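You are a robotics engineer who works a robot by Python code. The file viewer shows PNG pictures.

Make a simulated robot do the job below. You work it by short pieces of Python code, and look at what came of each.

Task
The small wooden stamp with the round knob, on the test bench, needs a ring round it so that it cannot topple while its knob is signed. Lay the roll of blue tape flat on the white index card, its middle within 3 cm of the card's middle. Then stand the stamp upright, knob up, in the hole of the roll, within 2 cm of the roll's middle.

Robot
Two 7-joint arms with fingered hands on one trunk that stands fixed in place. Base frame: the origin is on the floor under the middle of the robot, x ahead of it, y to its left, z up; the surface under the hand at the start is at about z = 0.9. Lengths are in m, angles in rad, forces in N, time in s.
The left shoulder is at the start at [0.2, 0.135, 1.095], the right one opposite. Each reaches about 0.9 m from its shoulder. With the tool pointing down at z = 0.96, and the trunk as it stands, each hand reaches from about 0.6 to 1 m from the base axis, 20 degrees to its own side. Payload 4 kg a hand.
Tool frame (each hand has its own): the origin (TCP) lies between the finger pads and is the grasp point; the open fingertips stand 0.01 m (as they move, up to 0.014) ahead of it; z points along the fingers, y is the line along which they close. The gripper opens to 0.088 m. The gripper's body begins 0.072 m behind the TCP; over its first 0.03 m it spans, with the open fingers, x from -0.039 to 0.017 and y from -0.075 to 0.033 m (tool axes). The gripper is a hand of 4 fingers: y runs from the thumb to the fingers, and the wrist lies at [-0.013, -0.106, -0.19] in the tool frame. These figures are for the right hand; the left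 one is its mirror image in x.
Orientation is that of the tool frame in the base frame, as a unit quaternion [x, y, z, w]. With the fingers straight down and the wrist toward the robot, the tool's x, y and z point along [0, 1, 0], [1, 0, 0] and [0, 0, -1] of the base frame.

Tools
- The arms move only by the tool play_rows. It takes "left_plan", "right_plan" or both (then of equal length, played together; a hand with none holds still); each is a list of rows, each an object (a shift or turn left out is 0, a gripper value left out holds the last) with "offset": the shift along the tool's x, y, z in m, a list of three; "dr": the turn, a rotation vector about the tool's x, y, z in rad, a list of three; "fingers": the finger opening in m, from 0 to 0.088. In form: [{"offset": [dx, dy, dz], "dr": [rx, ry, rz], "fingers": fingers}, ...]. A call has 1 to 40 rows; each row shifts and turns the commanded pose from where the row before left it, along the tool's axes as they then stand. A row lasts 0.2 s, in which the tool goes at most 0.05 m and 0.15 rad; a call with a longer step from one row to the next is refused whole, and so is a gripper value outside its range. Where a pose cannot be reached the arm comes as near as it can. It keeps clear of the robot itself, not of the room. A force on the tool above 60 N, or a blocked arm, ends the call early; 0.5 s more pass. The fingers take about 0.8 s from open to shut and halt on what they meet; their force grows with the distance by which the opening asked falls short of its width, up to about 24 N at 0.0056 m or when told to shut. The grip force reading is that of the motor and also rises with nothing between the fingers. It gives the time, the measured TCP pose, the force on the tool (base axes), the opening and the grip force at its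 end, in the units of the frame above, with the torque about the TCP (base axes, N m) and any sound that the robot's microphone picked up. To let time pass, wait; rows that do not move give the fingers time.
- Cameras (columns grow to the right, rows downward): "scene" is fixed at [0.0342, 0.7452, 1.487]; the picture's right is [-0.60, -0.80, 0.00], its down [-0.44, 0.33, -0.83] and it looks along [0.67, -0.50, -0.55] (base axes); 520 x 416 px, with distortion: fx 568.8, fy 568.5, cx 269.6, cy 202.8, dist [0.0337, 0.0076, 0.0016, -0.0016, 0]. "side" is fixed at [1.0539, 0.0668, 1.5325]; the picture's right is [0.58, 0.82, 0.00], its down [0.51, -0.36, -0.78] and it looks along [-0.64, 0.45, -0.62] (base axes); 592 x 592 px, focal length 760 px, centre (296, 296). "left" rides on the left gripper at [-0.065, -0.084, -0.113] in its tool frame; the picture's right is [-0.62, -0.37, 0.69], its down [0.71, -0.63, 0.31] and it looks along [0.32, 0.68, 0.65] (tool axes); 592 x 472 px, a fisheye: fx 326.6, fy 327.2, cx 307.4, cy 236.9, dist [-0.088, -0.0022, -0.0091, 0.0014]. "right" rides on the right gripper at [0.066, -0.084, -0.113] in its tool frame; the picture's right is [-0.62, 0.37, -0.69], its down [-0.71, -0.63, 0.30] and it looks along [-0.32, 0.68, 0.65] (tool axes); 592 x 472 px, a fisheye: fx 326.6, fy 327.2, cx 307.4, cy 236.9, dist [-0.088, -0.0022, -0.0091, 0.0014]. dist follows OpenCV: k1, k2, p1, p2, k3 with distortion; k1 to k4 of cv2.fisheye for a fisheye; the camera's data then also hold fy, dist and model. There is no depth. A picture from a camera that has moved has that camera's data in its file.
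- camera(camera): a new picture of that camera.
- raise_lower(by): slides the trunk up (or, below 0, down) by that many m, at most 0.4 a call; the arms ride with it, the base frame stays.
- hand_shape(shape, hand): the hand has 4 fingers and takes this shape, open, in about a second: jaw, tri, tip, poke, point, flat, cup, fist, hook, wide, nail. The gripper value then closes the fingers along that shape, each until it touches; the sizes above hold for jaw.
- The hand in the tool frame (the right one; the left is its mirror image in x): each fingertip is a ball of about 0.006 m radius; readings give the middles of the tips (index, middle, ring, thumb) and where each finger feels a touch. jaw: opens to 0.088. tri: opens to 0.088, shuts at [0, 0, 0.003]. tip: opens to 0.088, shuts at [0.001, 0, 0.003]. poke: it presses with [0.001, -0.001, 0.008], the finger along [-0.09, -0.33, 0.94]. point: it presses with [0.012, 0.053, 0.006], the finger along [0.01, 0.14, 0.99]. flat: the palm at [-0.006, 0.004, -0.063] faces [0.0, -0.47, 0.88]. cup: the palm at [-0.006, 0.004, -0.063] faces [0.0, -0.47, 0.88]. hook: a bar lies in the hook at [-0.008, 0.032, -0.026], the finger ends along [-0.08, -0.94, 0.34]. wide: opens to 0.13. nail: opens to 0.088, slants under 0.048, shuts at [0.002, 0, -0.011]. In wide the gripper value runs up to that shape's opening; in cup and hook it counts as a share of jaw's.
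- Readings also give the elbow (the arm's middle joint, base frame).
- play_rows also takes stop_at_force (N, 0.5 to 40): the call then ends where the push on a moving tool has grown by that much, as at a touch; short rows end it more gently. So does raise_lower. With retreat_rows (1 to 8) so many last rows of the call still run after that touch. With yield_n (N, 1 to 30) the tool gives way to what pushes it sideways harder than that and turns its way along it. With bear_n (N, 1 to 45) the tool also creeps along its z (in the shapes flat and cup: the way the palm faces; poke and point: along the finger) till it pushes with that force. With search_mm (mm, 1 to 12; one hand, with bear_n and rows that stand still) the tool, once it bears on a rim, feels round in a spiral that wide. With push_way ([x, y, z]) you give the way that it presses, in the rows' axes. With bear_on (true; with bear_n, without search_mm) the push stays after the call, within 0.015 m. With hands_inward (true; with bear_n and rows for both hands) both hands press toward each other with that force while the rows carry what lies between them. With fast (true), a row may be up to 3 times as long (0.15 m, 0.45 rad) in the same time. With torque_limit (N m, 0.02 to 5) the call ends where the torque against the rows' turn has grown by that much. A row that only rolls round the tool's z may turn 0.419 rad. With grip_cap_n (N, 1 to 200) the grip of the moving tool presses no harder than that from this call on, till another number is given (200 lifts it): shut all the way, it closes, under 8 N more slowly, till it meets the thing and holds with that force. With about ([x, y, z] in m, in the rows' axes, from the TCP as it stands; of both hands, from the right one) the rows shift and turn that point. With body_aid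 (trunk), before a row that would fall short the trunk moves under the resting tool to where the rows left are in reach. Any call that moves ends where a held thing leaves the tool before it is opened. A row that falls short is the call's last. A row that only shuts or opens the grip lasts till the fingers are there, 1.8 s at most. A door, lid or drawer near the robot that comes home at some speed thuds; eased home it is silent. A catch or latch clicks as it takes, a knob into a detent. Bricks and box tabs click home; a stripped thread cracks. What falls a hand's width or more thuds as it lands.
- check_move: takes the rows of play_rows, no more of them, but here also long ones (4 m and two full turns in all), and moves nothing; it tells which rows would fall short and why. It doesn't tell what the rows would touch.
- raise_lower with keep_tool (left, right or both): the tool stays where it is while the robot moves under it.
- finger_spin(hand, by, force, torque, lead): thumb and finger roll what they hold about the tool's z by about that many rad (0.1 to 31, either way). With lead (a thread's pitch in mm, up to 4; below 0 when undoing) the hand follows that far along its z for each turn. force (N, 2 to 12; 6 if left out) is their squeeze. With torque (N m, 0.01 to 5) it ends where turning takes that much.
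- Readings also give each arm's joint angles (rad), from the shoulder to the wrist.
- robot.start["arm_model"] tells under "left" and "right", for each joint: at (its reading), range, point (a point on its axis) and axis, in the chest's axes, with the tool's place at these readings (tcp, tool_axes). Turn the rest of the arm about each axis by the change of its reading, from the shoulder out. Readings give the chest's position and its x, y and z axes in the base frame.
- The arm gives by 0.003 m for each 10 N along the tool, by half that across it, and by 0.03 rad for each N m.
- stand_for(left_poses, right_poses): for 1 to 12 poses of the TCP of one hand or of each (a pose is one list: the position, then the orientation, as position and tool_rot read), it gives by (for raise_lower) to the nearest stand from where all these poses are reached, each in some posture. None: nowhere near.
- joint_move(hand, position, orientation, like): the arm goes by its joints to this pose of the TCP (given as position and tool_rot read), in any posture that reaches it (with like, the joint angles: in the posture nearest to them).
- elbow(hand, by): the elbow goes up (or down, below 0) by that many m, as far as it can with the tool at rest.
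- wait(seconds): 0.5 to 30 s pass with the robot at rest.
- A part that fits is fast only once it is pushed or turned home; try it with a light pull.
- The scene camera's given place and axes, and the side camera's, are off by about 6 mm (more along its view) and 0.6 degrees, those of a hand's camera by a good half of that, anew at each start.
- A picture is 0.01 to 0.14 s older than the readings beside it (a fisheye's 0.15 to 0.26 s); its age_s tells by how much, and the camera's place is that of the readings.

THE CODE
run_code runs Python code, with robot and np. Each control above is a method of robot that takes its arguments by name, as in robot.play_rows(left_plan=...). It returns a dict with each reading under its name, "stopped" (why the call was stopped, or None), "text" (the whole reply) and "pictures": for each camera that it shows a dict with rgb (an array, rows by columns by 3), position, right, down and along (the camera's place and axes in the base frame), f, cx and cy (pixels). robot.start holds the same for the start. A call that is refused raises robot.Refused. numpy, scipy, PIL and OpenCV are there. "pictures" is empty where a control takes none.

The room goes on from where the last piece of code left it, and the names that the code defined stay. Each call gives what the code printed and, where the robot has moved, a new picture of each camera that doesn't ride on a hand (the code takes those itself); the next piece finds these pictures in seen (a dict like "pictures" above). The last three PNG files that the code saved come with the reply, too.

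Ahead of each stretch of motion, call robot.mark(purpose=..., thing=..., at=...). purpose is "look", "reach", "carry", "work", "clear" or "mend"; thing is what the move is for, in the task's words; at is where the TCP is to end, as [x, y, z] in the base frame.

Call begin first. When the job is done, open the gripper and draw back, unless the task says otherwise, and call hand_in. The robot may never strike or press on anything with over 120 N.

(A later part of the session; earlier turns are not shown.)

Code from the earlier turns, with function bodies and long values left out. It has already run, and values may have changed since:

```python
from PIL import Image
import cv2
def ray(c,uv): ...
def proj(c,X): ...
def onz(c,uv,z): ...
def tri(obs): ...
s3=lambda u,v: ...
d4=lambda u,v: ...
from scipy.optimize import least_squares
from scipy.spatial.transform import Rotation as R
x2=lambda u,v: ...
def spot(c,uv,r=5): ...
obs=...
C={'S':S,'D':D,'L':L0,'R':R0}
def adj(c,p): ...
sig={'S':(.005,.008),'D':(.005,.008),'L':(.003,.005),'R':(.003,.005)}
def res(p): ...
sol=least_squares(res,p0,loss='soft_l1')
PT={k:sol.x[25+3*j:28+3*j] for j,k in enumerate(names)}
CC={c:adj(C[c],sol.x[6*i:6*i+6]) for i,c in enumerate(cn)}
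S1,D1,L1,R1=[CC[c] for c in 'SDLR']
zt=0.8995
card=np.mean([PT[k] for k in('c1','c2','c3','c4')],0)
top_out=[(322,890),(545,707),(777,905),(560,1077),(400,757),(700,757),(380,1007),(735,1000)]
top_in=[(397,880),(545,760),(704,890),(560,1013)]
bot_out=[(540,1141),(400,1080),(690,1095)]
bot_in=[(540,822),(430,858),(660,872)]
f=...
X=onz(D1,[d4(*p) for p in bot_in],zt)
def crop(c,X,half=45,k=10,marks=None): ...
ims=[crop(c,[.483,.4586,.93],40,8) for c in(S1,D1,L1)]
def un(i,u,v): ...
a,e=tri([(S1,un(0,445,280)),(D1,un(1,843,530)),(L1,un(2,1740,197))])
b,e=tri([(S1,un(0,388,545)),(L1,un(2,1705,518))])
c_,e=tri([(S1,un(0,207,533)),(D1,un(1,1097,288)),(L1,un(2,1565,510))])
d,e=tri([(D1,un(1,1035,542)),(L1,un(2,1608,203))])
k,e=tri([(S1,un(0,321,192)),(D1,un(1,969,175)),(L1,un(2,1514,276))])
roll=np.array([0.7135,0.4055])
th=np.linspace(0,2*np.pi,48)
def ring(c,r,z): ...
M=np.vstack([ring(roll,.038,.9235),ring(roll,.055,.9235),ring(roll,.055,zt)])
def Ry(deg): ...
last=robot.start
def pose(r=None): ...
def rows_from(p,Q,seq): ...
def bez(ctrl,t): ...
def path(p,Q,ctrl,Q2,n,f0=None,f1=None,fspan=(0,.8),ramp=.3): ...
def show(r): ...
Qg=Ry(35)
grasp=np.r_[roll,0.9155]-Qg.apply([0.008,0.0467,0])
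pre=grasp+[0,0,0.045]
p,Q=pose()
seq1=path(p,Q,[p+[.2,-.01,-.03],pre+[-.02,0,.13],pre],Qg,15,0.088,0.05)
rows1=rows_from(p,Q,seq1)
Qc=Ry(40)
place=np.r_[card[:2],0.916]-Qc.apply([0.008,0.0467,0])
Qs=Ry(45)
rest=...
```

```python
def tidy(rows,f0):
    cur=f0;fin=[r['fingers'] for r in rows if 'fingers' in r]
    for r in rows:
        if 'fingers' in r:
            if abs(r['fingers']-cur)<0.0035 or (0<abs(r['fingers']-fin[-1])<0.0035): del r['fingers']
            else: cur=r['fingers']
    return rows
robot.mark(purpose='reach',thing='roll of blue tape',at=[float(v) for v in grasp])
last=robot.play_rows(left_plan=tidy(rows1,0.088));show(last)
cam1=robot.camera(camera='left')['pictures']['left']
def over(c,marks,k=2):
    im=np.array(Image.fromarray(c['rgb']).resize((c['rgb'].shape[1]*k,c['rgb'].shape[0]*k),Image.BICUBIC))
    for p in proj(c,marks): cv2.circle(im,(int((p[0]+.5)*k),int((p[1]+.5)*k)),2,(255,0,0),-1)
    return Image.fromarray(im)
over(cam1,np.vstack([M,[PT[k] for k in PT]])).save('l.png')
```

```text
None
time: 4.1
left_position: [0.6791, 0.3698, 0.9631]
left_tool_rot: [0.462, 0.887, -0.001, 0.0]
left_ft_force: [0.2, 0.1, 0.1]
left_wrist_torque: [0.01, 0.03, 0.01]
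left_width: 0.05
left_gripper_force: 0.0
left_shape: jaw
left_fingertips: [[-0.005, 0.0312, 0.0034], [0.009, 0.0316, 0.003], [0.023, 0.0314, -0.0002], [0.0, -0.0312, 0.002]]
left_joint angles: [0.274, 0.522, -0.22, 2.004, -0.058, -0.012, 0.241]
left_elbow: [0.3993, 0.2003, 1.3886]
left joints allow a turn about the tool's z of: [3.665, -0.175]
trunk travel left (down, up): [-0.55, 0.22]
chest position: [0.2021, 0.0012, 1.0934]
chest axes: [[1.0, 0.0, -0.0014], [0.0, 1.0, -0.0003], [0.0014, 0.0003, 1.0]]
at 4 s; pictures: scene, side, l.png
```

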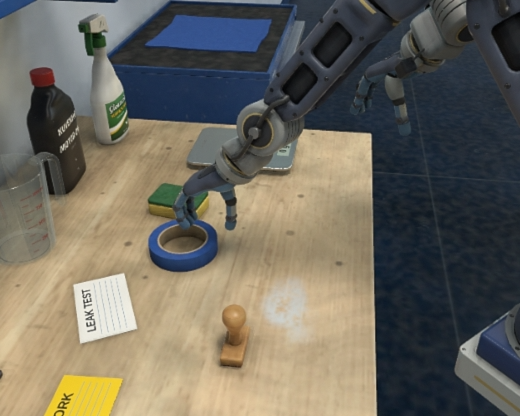

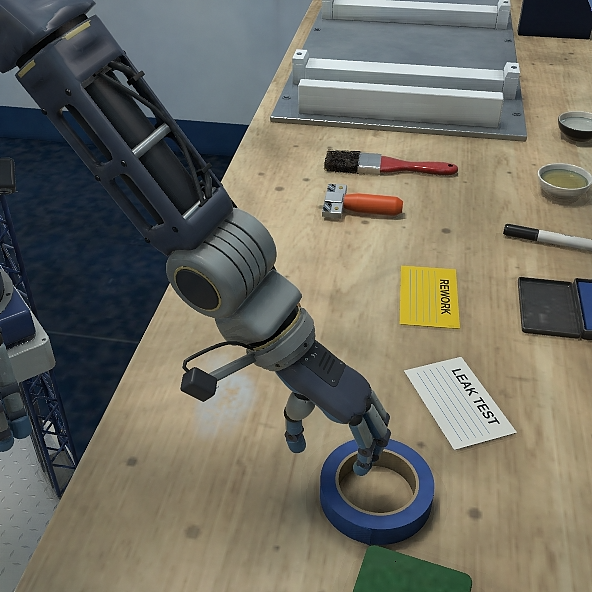

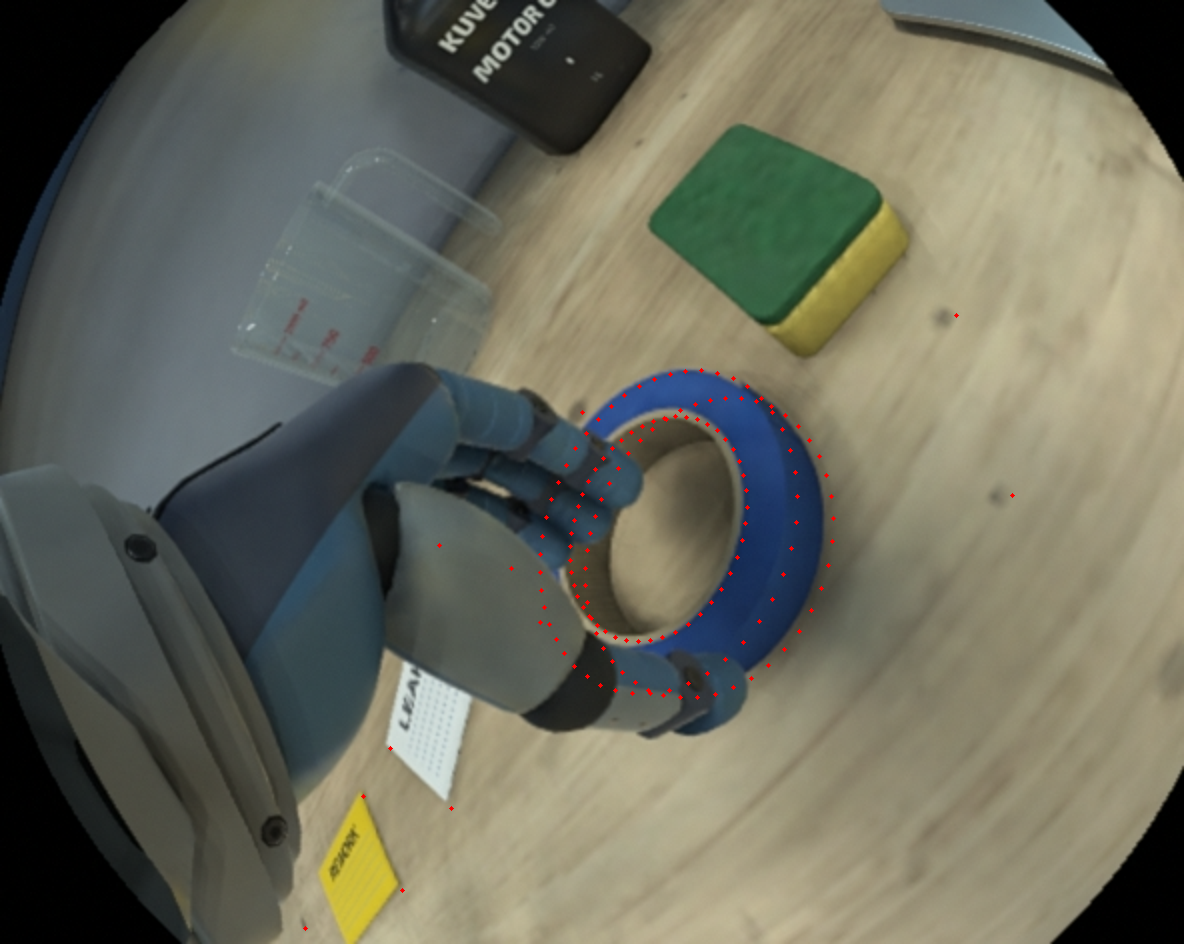

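```python
r=robot.camera(camera='left');print(r['left_position'] if 'left_position' in r else r.keys());cam1b=r['pictures']['left'];print(cam1['position'],cam1b['position'],np.abs(cam1['rgb'].astype(float)-cam1b['rgb']).mean())
cam1=cam1b
S2,D2=seen['scene'],seen['side']
obs['kn1'].pop('R');obs['kn7'].pop('S')
obs['kn6']['L1']=spot(cam1,x2(942,317));obs['kn7']['L1']=spot(cam1,x2(997,496))
obs['c1']['L1']=x2(446,800);obs['c2']['L1']=x2(386,745);obs['y1']['L1']=x2(398,884);obs['y2']['L1']=x2(361,793)
C['L1']=cam1
def adjm(c,p): # mount error in camera axes
    A=np.stack([c['right'],c['down'],c['along']],1)
    return adj(c,np.r_[A@p[:3],A@p[3:6]])
def bundle():
    global PT,CC,zt,sol,mount
    names=list(obs);ls=[c for c in C if c.startswith('L')];n0=25+6*len(ls)
    def cams(p):
        o={'S':adj(C['S'],p[:6]),'D':adj(C['D'],p[6:12]),'R':adj(C['R'],p[18:24])}
        for i,c in enumerate(ls): o[c]=adj(adjm(C[c],p[12:18]),p[25+6*i:31+6*i])
        return o
    def res(p):
        r=[];K=cams(p)
        for i,c in enumerate('SDLR'): r+=list(p[6*i:6*i+3]/sig[c][0])+list(p[6*i+3:6*i+6]/sig[c][1])
        for i in range(len(ls)): r+=list(p[25+6*i:28+6*i]/.0007)+list(p[28+6*i:31+6*i]/.002)
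        for j,k in enumerate(names):
            X=p[n0+3*j:n0+3+3*j]
            for c,uv in obs[k].items(): r+=list((proj(K[c],X)[0]-uv)/0.5)
            if k.startswith('kn') and k!='knob': r.append((X[2]-p[24])/0.0003)
            elif k[0] in 'cy': r.append((X[2]-p[24]-0.0007)/0.0005)
        return np.array(r)
    p0=np.r_[np.zeros(24),0.9,np.zeros(6*len(ls)),np.concatenate([tri([(C[c],uv) for c,uv in obs[k].items()])[0] for k in names])]
    sol=least_squares(res,p0,loss='soft_l1');zt=sol.x[24];mount=sol.x[12:18]
    PT={k:sol.x[n0+3*j:n0+3+3*j] for j,k in enumerate(names)};CC=cams(sol.x)
    print(sol.cost,zt);print(sol.x[:24].reshape(4,6));print(sol.x[25:n0].reshape(-1,6))
    for k in names: print(k,PT[k],{c:np.round(proj(CC[c],PT[k])[0]-uv,1).tolist() for c,uv in obs[k].items()})
bundle()
X=onz(CC['D'],[d4(*p) for p in top_in],zt+.024)
roll2=least_squares(lambda q:np.linalg.norm(X[:,:2]-q[:2],axis=1)-q[2],[.71,.41,.05]).x;print(roll2)
M=np.vstack([ring(roll2,.038,zt+.024),ring(roll2,.0555,zt+.024),ring(roll2,.0555,zt)])
over(CC['L1'],M).save('l.png')
p,Q=pose();tips=p+Q.apply(last['left_fingertips'])
def withrgb(c,new): c=dict(c);c['rgb']=new['rgb'];return c
Image.fromarray(np.hstack([crop(withrgb(CC[a],b),p,60,7,tips)[0] for a,b in(('S',S2),('D',D2))])).save('tips.png')
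```

```text
dict_keys(['stopped', 'text', 'taken', 'pictures'])
[0.6492 0.2703 1.0749] [0.6492 0.2703 1.0749] 10.188639248358529
19.00745051425148 0.898910886515381
[[-0.0077  0.0002 -0.0035 -0.004  -0.0032  0.0003]
 [ 0.0016  0.0082 -0.0035 -0.0043  0.0042  0.0028]
 [ 0.0008  0.0022 -0.0033 -0.0028 -0.0007 -0.0041]
 [ 0.0002  0.0006  0.002   0.0052 -0.0012 -0.0025]]
[[ 0.0001  0.0003  0.0001  0.0001 -0.0004  0.0011]
 [-0.0001 -0.0005 -0.0001 -0.0004  0.0002 -0.0003]]
c1 [0.5931 0.5497 0.8997] {'S': [-0.0, -0.1], 'D': [0.3, 0.3], 'L': [-0.3, -0.0], 'L1': [0.1, 0.9]}
c2 [0.6148 0.6217 0.9   ] {'S': [0.3, 0.2], 'D': [-0.0, 0.1], 'L': [-0.1, 1.0], 'L1': [0.2, -0.4]}
c3 [0.7361 0.5858 0.8997] {'S': [0.0, 0.1], 'D': [0.0, 0.0]}
c4 [0.7145 0.5136 0.8997] {'S': [-0.6, 0.1], 'D': [-0.7, 0.2], 'L': [-0.2, -0.1], 'R': [-0.0, -0.2]}
y1 [0.5256 0.6017 0.8998] {'S': [-0.2, -0.2], 'D': [0.2, 0.1], 'L': [0.7, 0.2], 'L1': [0.0, 0.2]}
y2 [0.5753 0.6581 0.8997] {'S': [0.1, 0.3], 'D': [-0.2, 0.2], 'L1': [-0.3, -0.4]}
knob [0.4802 0.4608 0.9596] {'S': [0.0, 0.2], 'D': [-0.1, 0.0], 'L': [-0.3, -0.1]}
kn1 [0.784  0.4738 0.8988] {'S': [0.1, -0.5], 'D': [0.0, -0.2]}
kn2 [0.6883 0.4897 0.8989] {'S': [0.1, -0.6], 'D': [0.3, -0.2], 'L': [1.0, 0.2]}
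kn3 [0.6418 0.2365 0.899 ] {'S': [0.4, 0.0], 'D': [1.0, 0.1], 'L': [0.2, -0.2], 'R': [-0.1, 0.2]}
kn4 [0.5306 0.2264 0.8988] {'S': [-0.2, 0.0], 'D': [-0.4, -0.2], 'L': [-0.2, -0.1], 'R': [0.1, -0.1]}
kn5 [0.7228 0.1466 0.8989] {'S': [-0.1, 0.1], 'L': [-0.1, -0.1], 'R': [-0.0, 0.1]}
kn6 [0.7663 0.2999 0.8989] {'S': [-0.0, -0.1], 'R': [0.1, 0.1], 'L1': [-0.1, 0.0]}
kn7 [0.7036 0.294  0.8989] {'D': [-0.0, -0.1], 'R': [-0.0, -0.3], 'L1': [0.1, -0.0]}
kn8 [0.289  0.5325 0.8989] {'D': [-0.2, -0.1], 'L': [-0.2, -0.1]}
kn9 [0.4014 0.8005 0.8989] {'D': [0.0, -0.3], 'L': [0.1, -0.2]}
[0.7115 0.4084 0.0379]
at 4 s; pictures: l.png, tips.png
```

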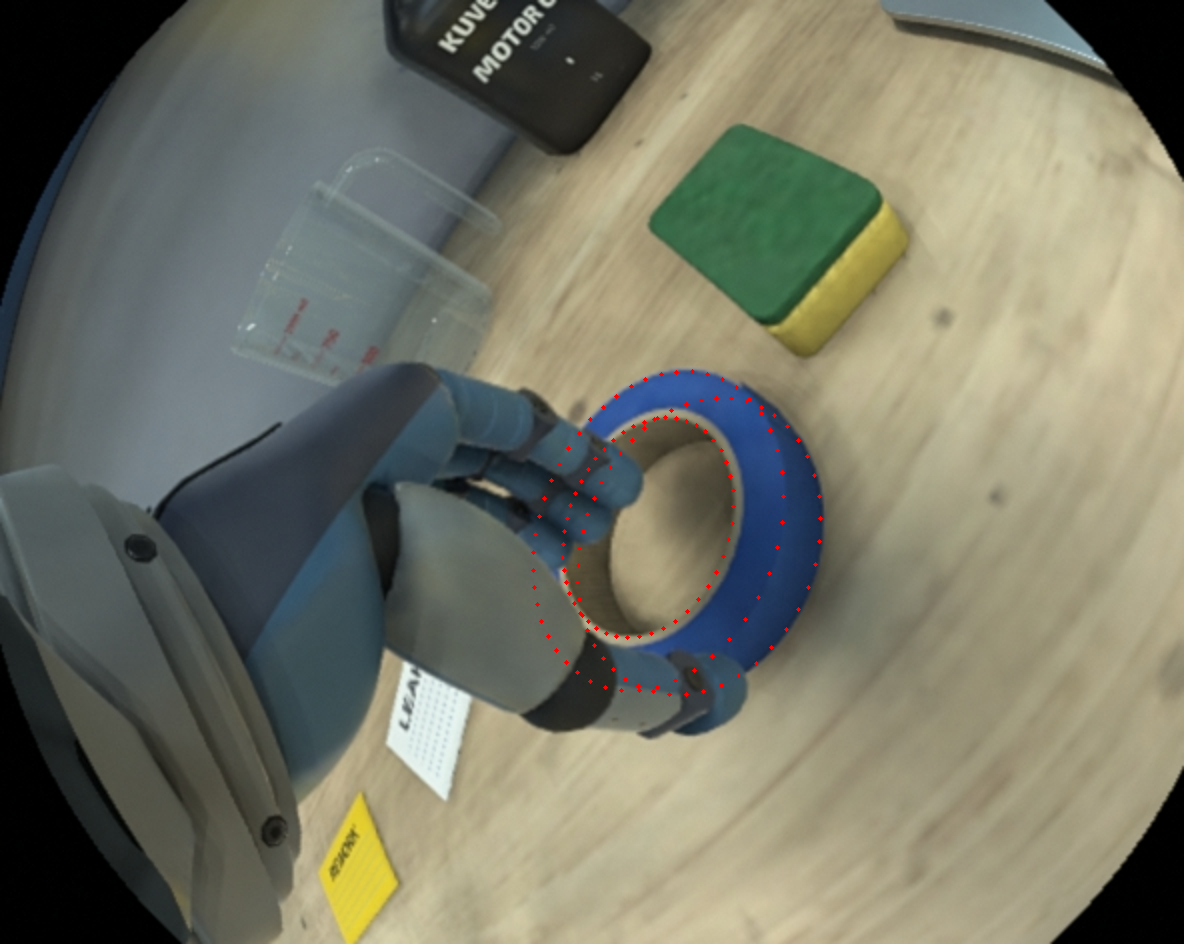

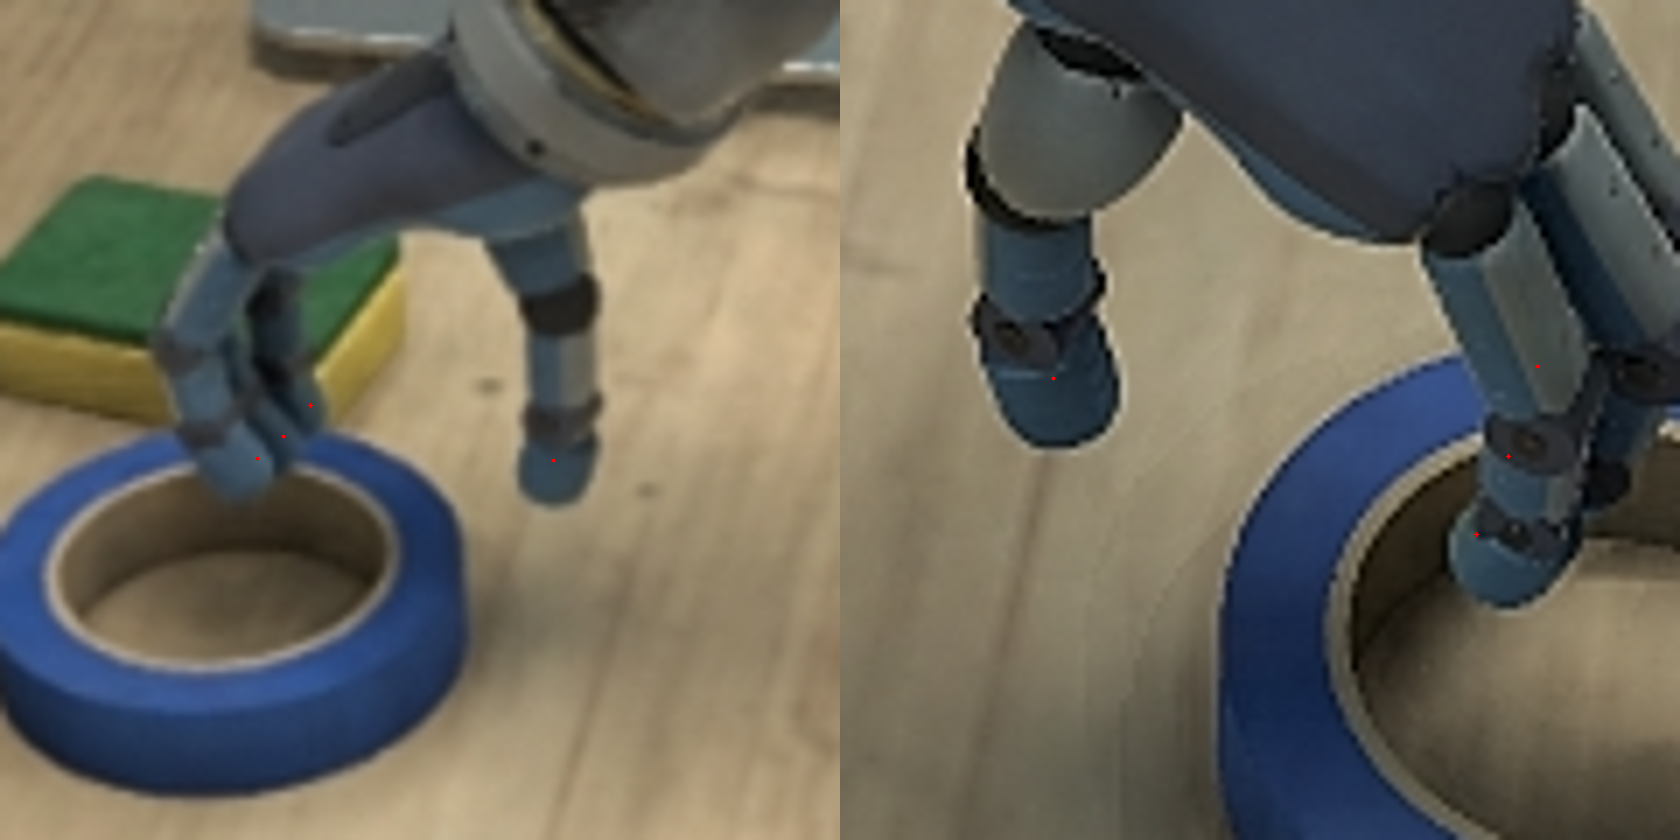

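```python
roll=roll2[:2];card=np.mean([PT[k] for k in('c1','c2','c3','c4')],0)
grasp=np.r_[roll,0.917]-Qg.apply([0.008,0.0475,0])
p,Q=pose()
seq=path(p,Q,[np.r_[grasp[:2],p[2]-.015],grasp],Qg,5)
rows=rows_from(p,Q,seq)+[{'offset':[0,0,0]},{'fingers':0.0}]
robot.mark(purpose='reach',thing='roll of blue tape',at=[float(v) for v in grasp])
last=robot.play_rows(left_plan=rows,grip_cap_n=16);print(grasp);show(last)
cam2=robot.camera(camera='left')['pictures']['left']
over(adjm(cam2,mount),M).save('l.png')
```

```text
[0.6771 0.3746 0.917 ]
None
time: 7.4
left_position: [0.6775, 0.3754, 0.915]
left_tool_rot: [0.462, 0.887, -0.001, 0.0]
left_ft_force: [0.2, -0.6, 0.4]
left_mean force: [0.12, 0.22, 0.08]
left_wrist_torque: [0.0, 0.02, 0.01]
left_width: 0.0155
left_gripper_force: 11.8
left_shape: jaw
left_fingertips: [[-0.0054, 0.0123, 0.0029], [0.0091, 0.0086, 0.0042], [0.0229, 0.0136, 0.0015], [-0.0001, -0.0191, 0.0015]]
left_touch: [-, [0.0086, 0.004, 0.0035], -, [-0.001, -0.0135, 0.0018]]
left_joint angles: [0.302, 0.627, -0.201, 2.016, -0.054, -0.129, 0.241]
left_elbow: [0.4308, 0.2151, 1.3656]
left joints allow a turn about the tool's z of: [3.665, 0.0]
trunk travel left (down, up): [-0.55, 0.22]
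chest position: [0.2021, 0.0013, 1.0934]
chest axes: [[1.0, 0.0, -0.0014], [0.0, 1.0, -0.0003], [0.0014, 0.0003, 1.0]]
at 7 s; pictures: scene, side, l.png
```

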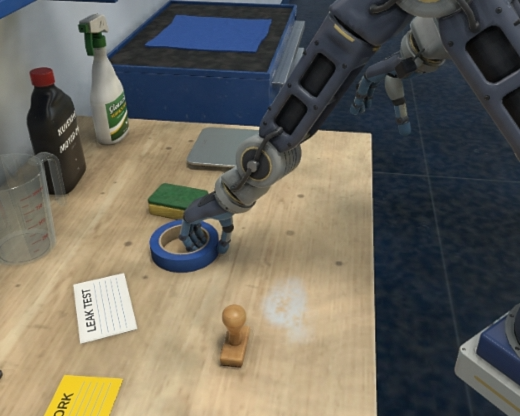

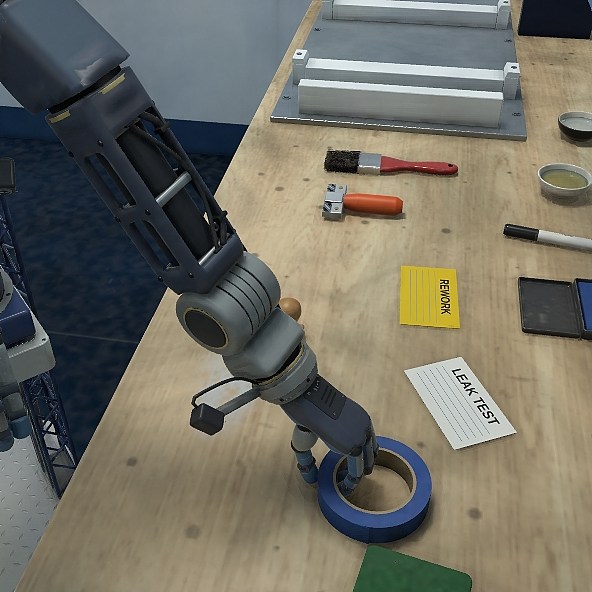

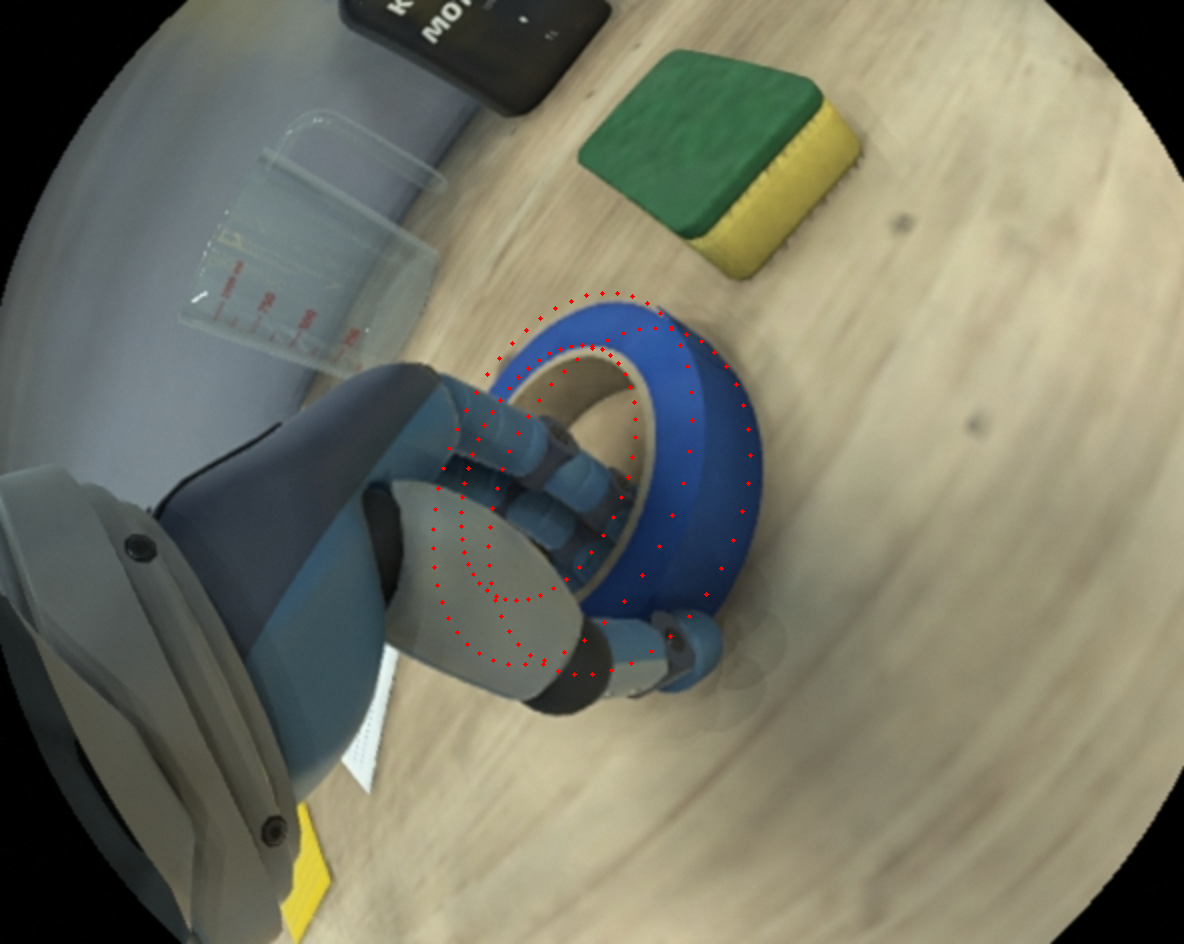

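```python
p,Q=pose();pg=p.copy()
off=np.array([0.008,0.0425,0])
place=np.r_[card[:2],pg[2]+0.0008]-Qc.apply(off)
robot.mark(purpose='carry',thing='roll of blue tape',at=[float(v) for v in place])
seq=path(p,Q,[p+[0,0,.02],p+[-.002,.006,.035]],Q,4)
last=robot.play_rows(left_plan=[{'offset':[0,0,0],'fingers':0.0}]+rows_from(p,Q,seq),grip_cap_n=24);show(last)
cam3=robot.camera(camera='left')['pictures']['left']
p,Q=pose();cc=p+Q.apply(off);dz=p[2]-pg[2]
M3=np.vstack([ring(cc,.038,zt+.024+dz),ring(cc,.0555,zt+.024+dz),ring(cc,.0555,zt+dz)])
over(adjm(cam3,mount),M3).save('l.png')
ns={k:robot.camera(camera=k)['pictures'][k] for k in('scene','side')}
Image.fromarray(np.hstack([crop(withrgb(CC[a],ns[b]),cc,75,5,M3)[0] for a,b in(('S','scene'),('D','side'))])).save('tips.png')
```

```text
None
time: 8.7
left_position: [0.6753, 0.3827, 0.9511]
left_tool_rot: [0.462, 0.887, 0.002, 0.0]
left_ft_force: [-0.5, -0.4, -1.6]
left_wrist_torque: [0.01, 0.0, 0.01]
left_width: 0.0103
left_gripper_force: 24.0
left_shape: jaw
left_fingertips: [[-0.0097, 0.0076, 0.0022], [0.0095, 0.0075, 0.002], [0.0228, 0.0123, -0.0004], [-0.0014, -0.0176, 0.0028]]
left_touch: [[-0.012, 0.0052, 0.0023], [0.0089, 0.003, 0.002], [0.025, 0.0106, 0.0009], [-0.0018, -0.0152, 0.0023]]
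left_joint angles: [0.326, 0.546, -0.19, 2.007, -0.072, -0.047, 0.229]
left_elbow: [0.4025, 0.2124, 1.3826]
left joints allow a turn about the tool's z of: [3.665, -0.175]
trunk travel left (down, up): [-0.55, 0.22]
chest position: [0.2021, 0.0013, 1.0934]
chest axes: [[1.0, 0.0, -0.0013], [0.0, 1.0, -0.0004], [0.0013, 0.0004, 1.0]]
at 9 s; pictures: scene, side, l.png, tips.png
```

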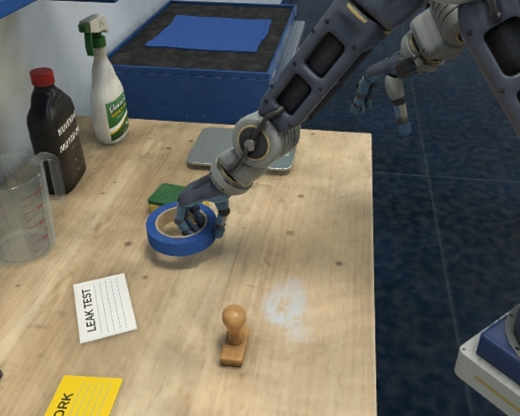

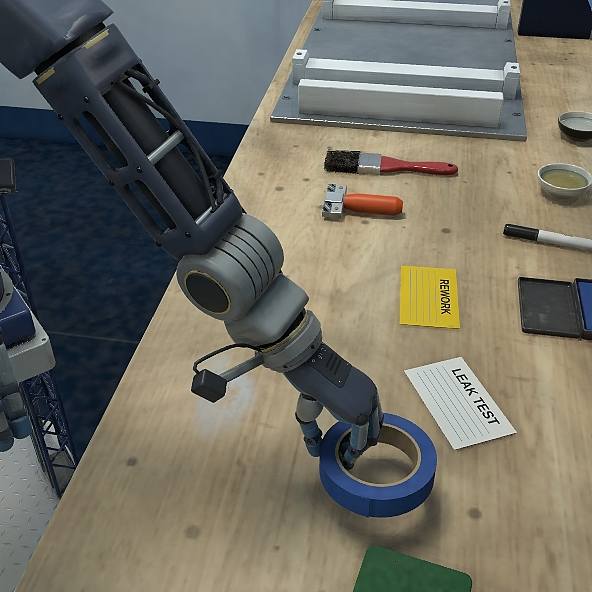

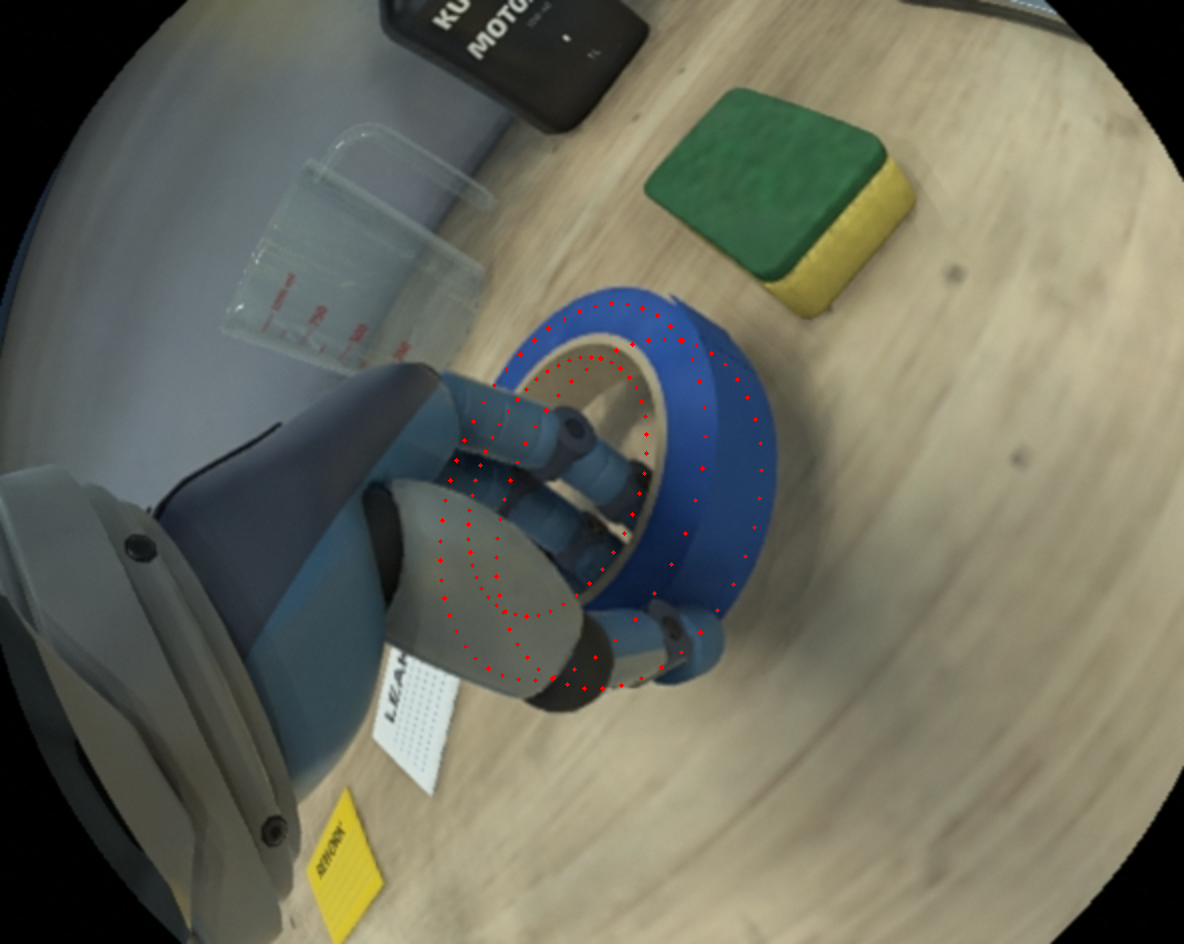

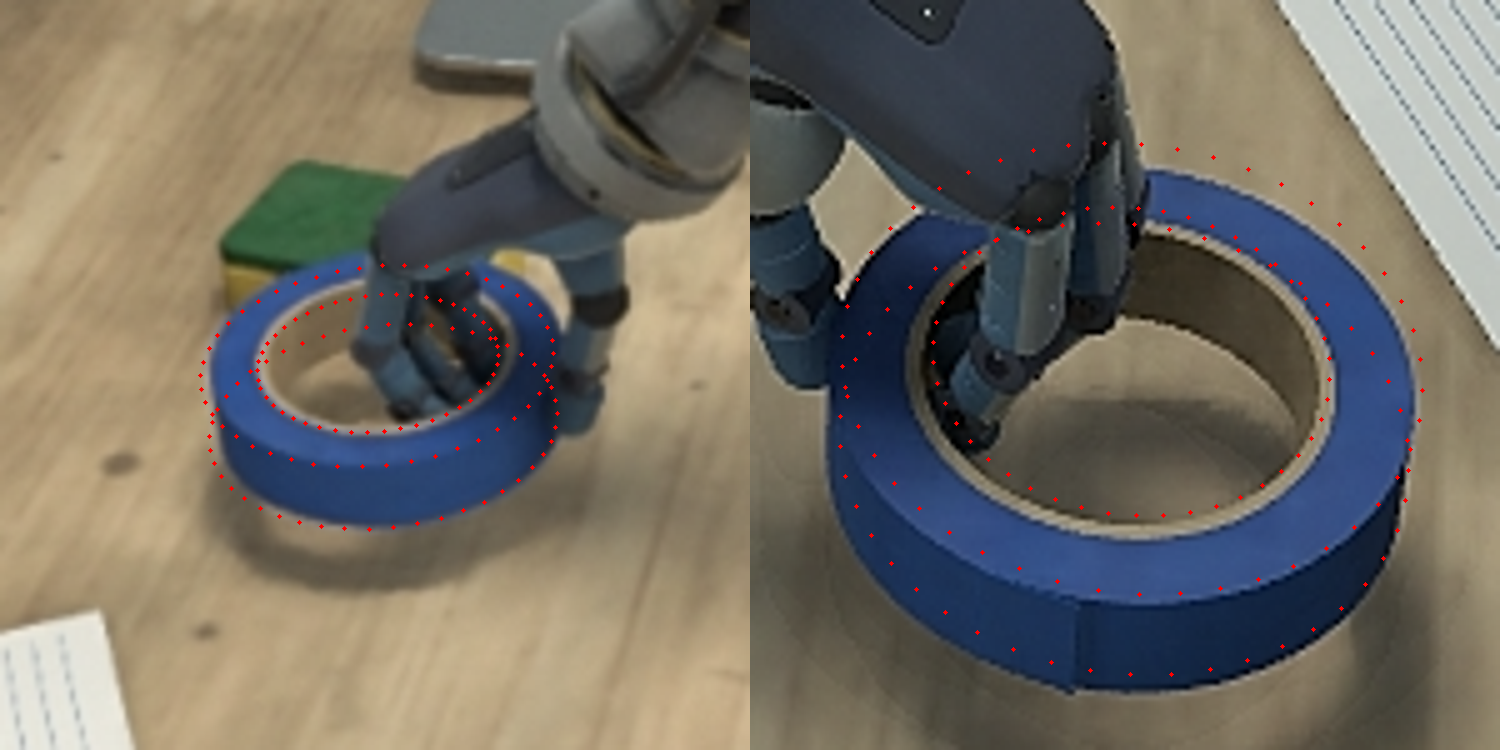

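```python
Sc,Dc=withrgb(CC['S'],ns['scene']),withrgb(CC['D'],ns['side']);Lc=adjm(cam3,mount)
oS=crop(Sc,cc,75,5)[1];oD=crop(Dc,cc,75,5)[1]
uS=lambda u,v:((u+.5)/5-.5+oS[0],(v+.5)/5-.5+oS[1]);uD=lambda u,v:((u-750+.5)/5-.5+oD[0],(v+.5)/5-.5+oD[1])
data=[(Dc,[uD(*a) for a in[(1180,172),(1300,220),(1380,295),(1415,400),(1360,530),(1250,591),(1150,603),(1030,586),(900,510),(880,237)]],.0555,.012),
(Dc,[uD(*a) for a in[(1160,231),(1260,275),(1322,380),(1270,487),(1150,523),(1020,495),(922,360)]],.038,.012),
(Dc,[uD(*a) for a in[(1150,692),(1000,668),(880,585),(1300,652),(1380,570)]],.0555,-.012),
(Sc,[uS(*a) for a in[(209,375),(280,275),(340,254),(360,464),(260,445),(480,430),(530,282)]],.0555,.012),
(Sc,[uS(*a) for a in[(370,526),(270,503),(480,502)]],.0555,-.012),
(Lc,[x2(*a) for a in[(620,287),(540,327),(717,430),(700,530)]],.0555,.012),
(Lc,[x2(*a) for a in[(777,460),(755,370),(750,570)]],.0555,-.012)]
def fitring(data,q0):
    def f(q):
        n=R.from_rotvec([q[3],q[4],0]).apply([0,0,1]);o=[]
        for c,uv,r,h in data:
            d=np.atleast_2d(ray(c,uv));c0=q[:3]+h*n;X=c['position']+d*(((c0-c['position'])@n)/(d@n))[:,None]
            o+=list(np.linalg.norm(X-c0,axis=1)-r)
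        return np.array(o)
    return least_squares(f,q0,loss='soft_l1',f_scale=.0005)
f=fitring(data,np.r_[cc[:2],.947,0,0]);print(f.x,np.degrees(f.x[3:]),np.abs(f.fun).max(),f.fun.std())
p,Q=pose();offr=Q.inv().apply(f.x[:3]-p);nr=Q.inv().apply(R.from_rotvec([*f.x[3:],0]).apply([0,0,1]));print(offr,nr)
```

```text
[ 0.7084  0.4092  0.9473 -0.0216 -0.0434] [-1.2388 -2.4857] 0.003985823699461891 0.001053013063220942
[0.0028 0.0423 0.004 ] [ 0.0444 -0.0196 -0.9988]
at 9 s; pictures: none, as the robot has not moved
```

```python
n=Qc.apply(nr);ax=np.cross(n,[0,0,1]);Qp=R.from_rotvec(ax/np.linalg.norm(ax)*np.arcsin(np.linalg.norm(ax)))*Qc
place=np.r_[card[:2],zt+0.0125]-Qp.apply(offr);print(place)
p,Q=pose()
above=place+[0,0,.010]
robot.mark(purpose='carry',thing='roll of blue tape',at=[float(v) for v in place])
seq=path(p,Q,[p+[-.01,.05,.015],above+[0,0,.045],above],Qp,10)
last=robot.play_rows(left_plan=rows_from(p,Q,seq));show(last)
if not last['stopped']:
    p,Q=pose()
    seq=[(p+(place+[0,0,-.003]-p)*u,Q,None) for u in(.3,.55,.72,.87,1)]
    last=robot.play_rows(left_plan=rows_from(p,Q,seq),stop_at_force=2.5);show(last)
```

```text
[0.6342 0.5383 0.9161]
None
time: 11.3
left_position: [0.6335, 0.5374, 0.9256]
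left_tool_rot: [0.422, 0.906, 0.001, -0.024]
left_ft_force: [0.5, -0.1, -1.1]
left_wrist_torque: [-0.06, 0.05, 0.0]
left_width: 0.0101
left_gripper_force: 23.7
left_shape: jaw
left_fingertips: [[-0.0075, 0.0086, 0.0029], [0.0083, 0.0077, 0.0031], [0.0215, 0.0127, 0.0007], [-0.0004, -0.016, 0.0025]]
left_touch: [[-0.0079, 0.0068, 0.0021], [0.0095, 0.0051, 0.003], [0.0238, 0.0099, 0.0001], [-0.001, -0.0119, 0.0017]]
left_joint angles: [0.791, 0.702, 0.028, 1.77, -0.175, 0.04, 0.082]
left_elbow: [0.3838, 0.3214, 1.3454]
left joints allow a turn about the tool's z of: [2.269, -0.524]
trunk travel left (down, up): [-0.55, 0.22]
chest position: [0.2021, 0.0015, 1.0934]
chest axes: [[1.0, 0.0001, -0.0014], [-0.0001, 1.0, -0.0005], [0.0014, 0.0005, 1.0]]
stopped in row 5 (left hand): the force on the tool changed by as much as was asked; the commanded pose now lies on the row's line, as far along as the tool got
time: 12.8
left_position: [0.6353, 0.5378, 0.9174]
left_tool_rot: [0.422, 0.906, 0.003, -0.023]
left_ft_force: [-0.6, -0.5, 0.2]
left_wrist_torque: [0.09, 0.0, 0.02]
left_width: 0.0101
left_gripper_force: 23.7
left_shape: jaw
left_fingertips: [[-0.0056, 0.0089, 0.0034], [0.0083, 0.0077, 0.0031], [0.0215, 0.0127, 0.0007], [-0.0004, -0.016, 0.0025]]
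left_touch: [[-0.0078, 0.0063, 0.0023], [0.0086, 0.0043, 0.0032], [0.0242, 0.0084, 0.0], [0.0004, -0.0134, 0.0016]]
left_joint angles: [0.78, 0.719, 0.017, 1.768, -0.173, 0.021, 0.086]
left_elbow: [0.3898, 0.3197, 1.3405]
left joints allow a turn about the tool's z of: [2.269, -0.524]
trunk travel left (down, up): [-0.55, 0.22]
chest position: [0.202, 0.0014, 1.0934]
chest axes: [[1.0, 0.0, -0.0013], [0.0, 1.0, -0.0005], [0.0013, 0.0005, 1.0]]
stopped in row 5 (left hand): the force on the tool changed by as much as was asked; the commanded pose now lies on the row's line, as far along as the tool got
at 13 s; pictures: scene, side
```

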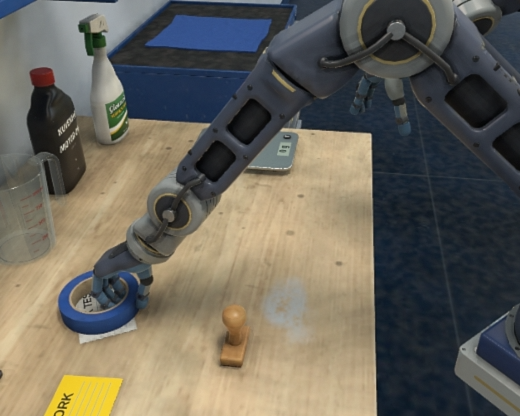

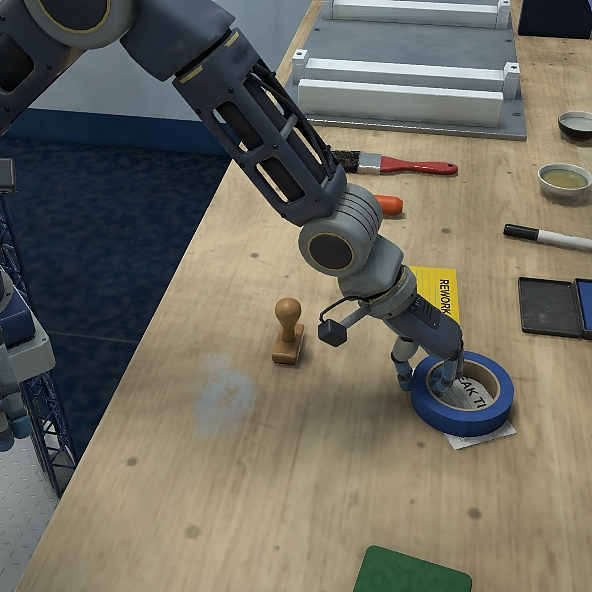

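```python
M4=np.vstack([ring(card,.038,zt+.0245),ring(card,.0555,zt+.0245),ring(card,.0555,zt+.0005),[PT[k] for k in('c1','c2','c3','c4')]])
Image.fromarray(np.hstack([crop(withrgb(CC[a],seen[b]),card+[0,0,.01],70,6,M4)[0] for a,b in(('S','scene'),('D','side'))])).save('tips.png')
```

```text
at 13 s; pictures: tips.png
```

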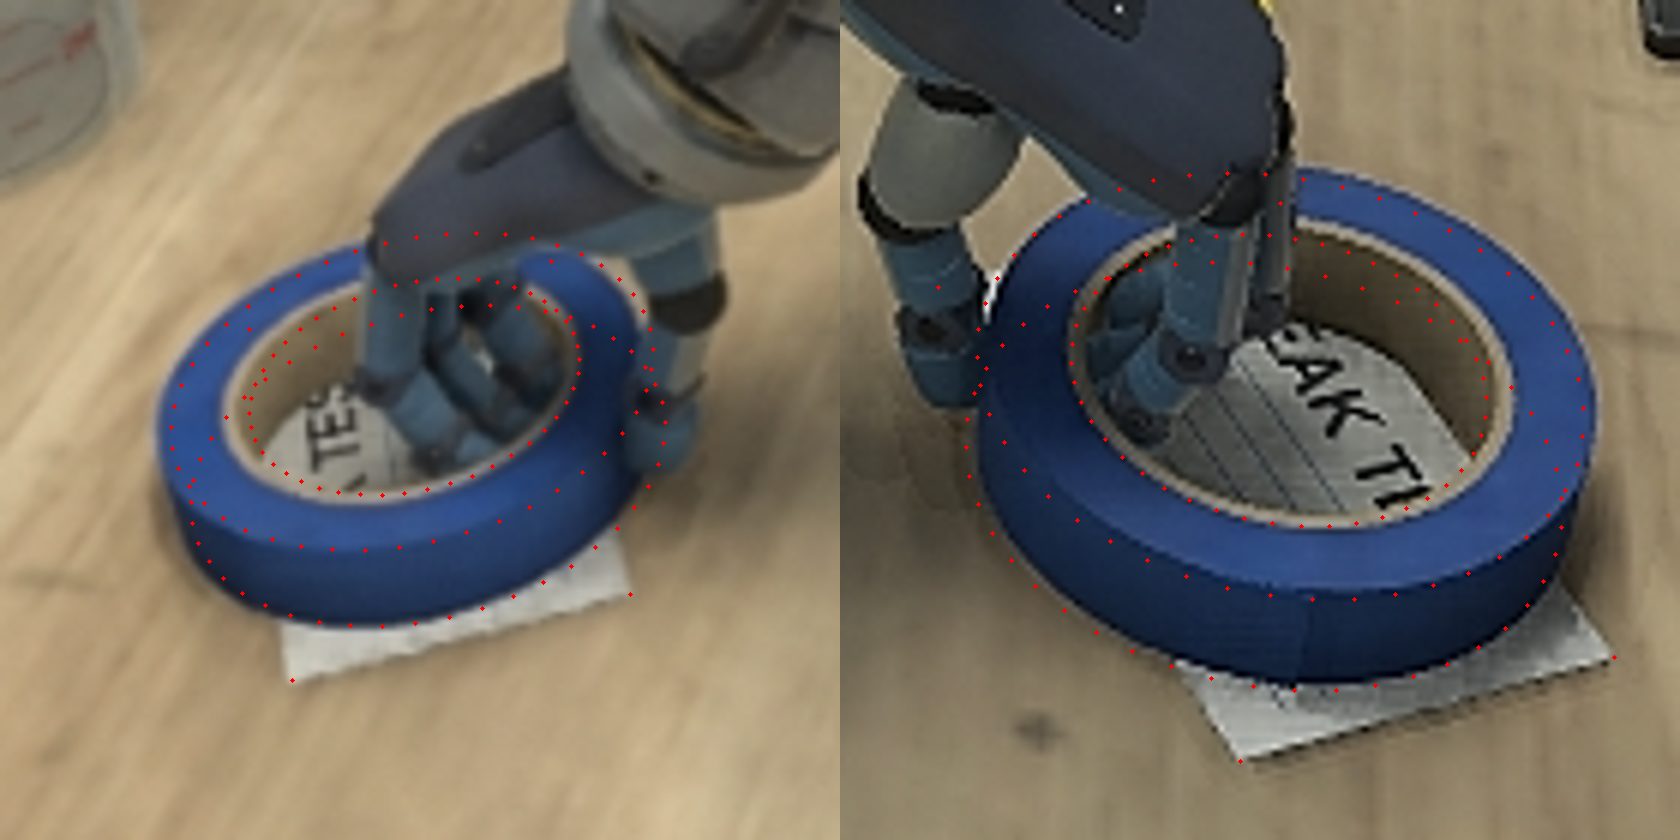

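```python
p,Q=pose()
up=p+[0,0,.035]
robot.mark(purpose='clear',thing='roll of blue tape',at=[float(v) for v in up])
last=robot.play_rows(left_plan=[{'fingers':0.046}]);print(last['stopped'],last['left_width'],last['left_fingertips'],last.get('left_touch'))
knob=PT['knob'].copy()
gs=knob-Qs.apply([0.002,0,0])+[0,0,0.001]
pres=gs+[0,0,.04]
p,Q=pose()
robot.mark(purpose='reach',thing='wooden stamp',at=[float(v) for v in gs])
seq=path(p,Q,[p+[0,0,.11],p+[-.02,-.01,.12],pres+[0.02,0.01,.05],pres],Qs,11,0.046,0.062,fspan=(.3,.8))
for s in seq:print(s[0])
last=robot.play_rows(left_plan=tidy(rows_from(p,Q,seq),0.046));show(last)
cam4=robot.camera(camera='left')['pictures']['left']
over(adjm(cam4,mount),np.vstack([M4,[PT[k] for k in PT]])).save('l.png')
```

```text
None 0.045 [[-0.0061, 0.0287, 0.0025], [0.01, 0.028, 0.0026], [0.0238, 0.029, 0.0], [0.0001, -0.0305, 0.0019]] None
[0.6354 0.5376 0.9243]
[0.6348 0.5373 0.9443]
[0.6316 0.5357 0.9723]
[0.6216 0.5306 1.0005]
[0.6016 0.5204 1.0208]
[0.576  0.5074 1.0305]
[0.5489 0.4936 1.0329]
[0.522  0.4798 1.0294]
[0.4983 0.4678 1.0197]
[0.4849 0.461  1.0068]
[0.4817 0.4593 1.0006]
None
time: 16.7
left_position: [0.4802, 0.4609, 0.9999]
left_tool_rot: [0.382, 0.924, 0.0, -0.002]
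left_ft_force: [-0.1, -0.3, 0.3]
left_wrist_torque: [0.0, 0.0, 0.0]
left_width: 0.0605
left_gripper_force: 0.0
left_shape: jaw
left_fingertips: [[-0.0051, 0.0367, 0.0033], [0.0091, 0.0371, 0.0034], [0.0224, 0.0366, -0.0005], [0.0007, -0.0383, 0.0025]]
left_joint angles: [1.229, 0.239, 0.337, 2.327, -0.07, -0.052, -0.07]
left_elbow: [0.2516, 0.2441, 1.4357]
left joints allow a turn about the tool's z of: [0.0, 0.0]
trunk travel left (down, up): [-0.55, 0.22]
chest position: [0.2019, 0.0013, 1.0935]
chest axes: [[1.0, 0.0, -0.0011], [0.0, 1.0, -0.0004], [0.0011, 0.0004, 1.0]]
at 17 s; pictures: scene, side, l.png
```

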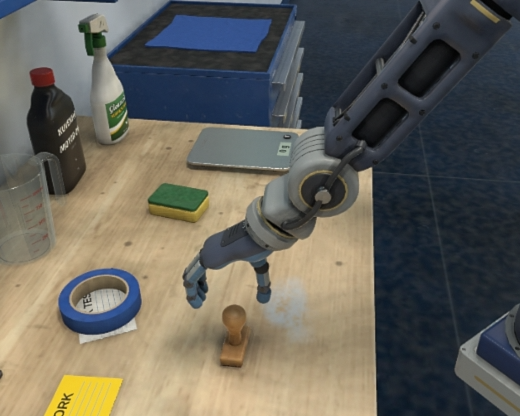

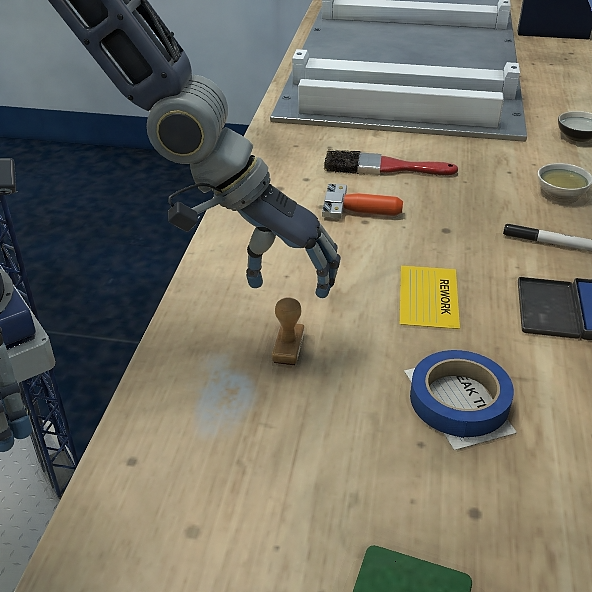

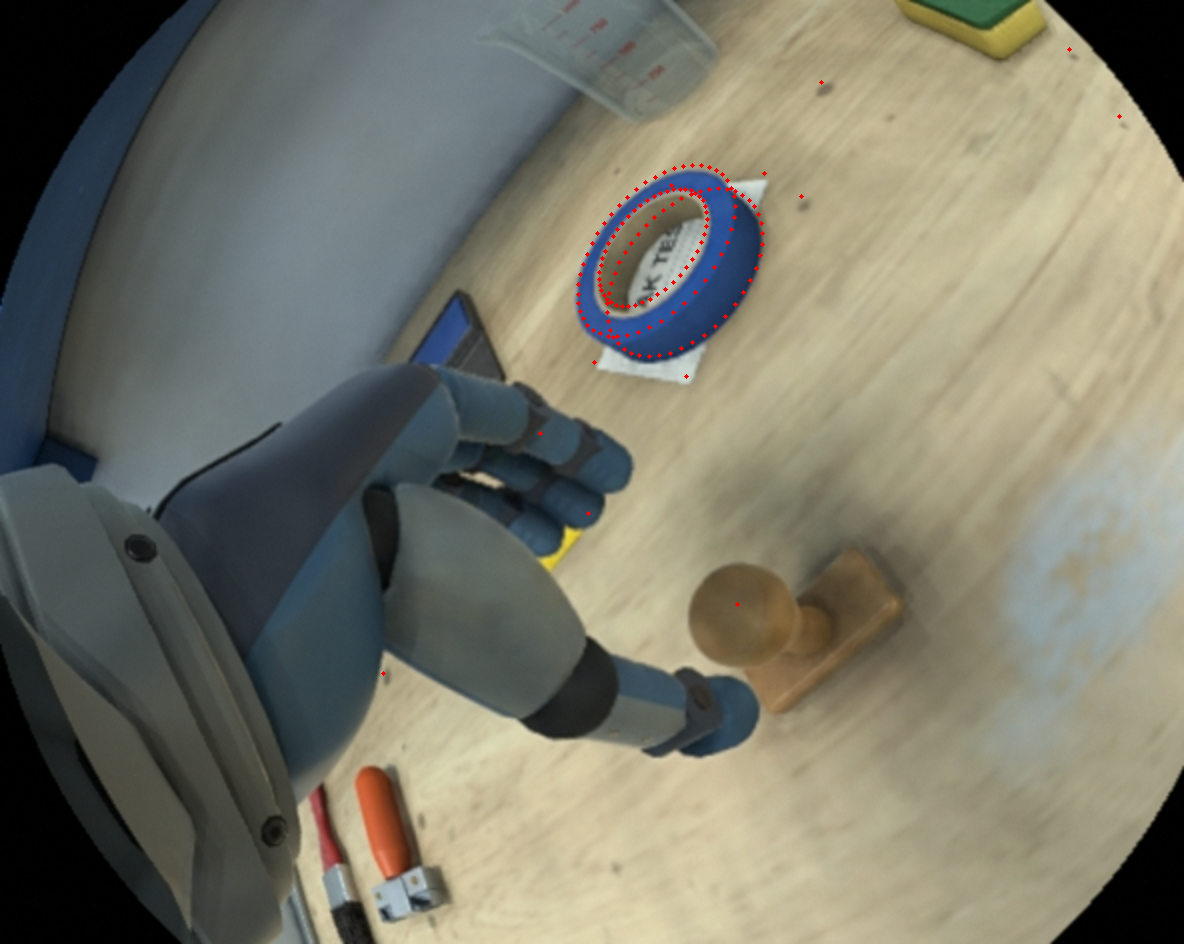

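```python
cam4=robot.camera(camera='left')['pictures']['left'];print(cam4['position'])
S4,D4=seen['scene'],seen['side']
over(adjm(cam4,mount),np.vstack([[PT[k] for k in PT]])).save('l.png')
p,Q=pose();tips=p+Q.apply(last['left_fingertips'])
Image.fromarray(np.hstack([crop(withrgb(CC[a],b),p+[0,0,-.02],60,7,np.vstack([tips,knob]))[0] for a,b in(('S',S4),('D',D4))])).save('tips.png')
Image.fromarray(np.hstack([crop(withrgb(CC[a],b),card+[0,0,.01],65,7)[0] for a,b in(('S',S4),('D',D4))])).save('roll.png')
oo=[crop(withrgb(CC[a],b),card+[0,0,.01],65,7)[1] for a,b in(('S',S4),('D',D4))]
```

```text
[0.4671 0.3564 1.1129]
at 17 s; pictures: l.png, tips.png, roll.png
```

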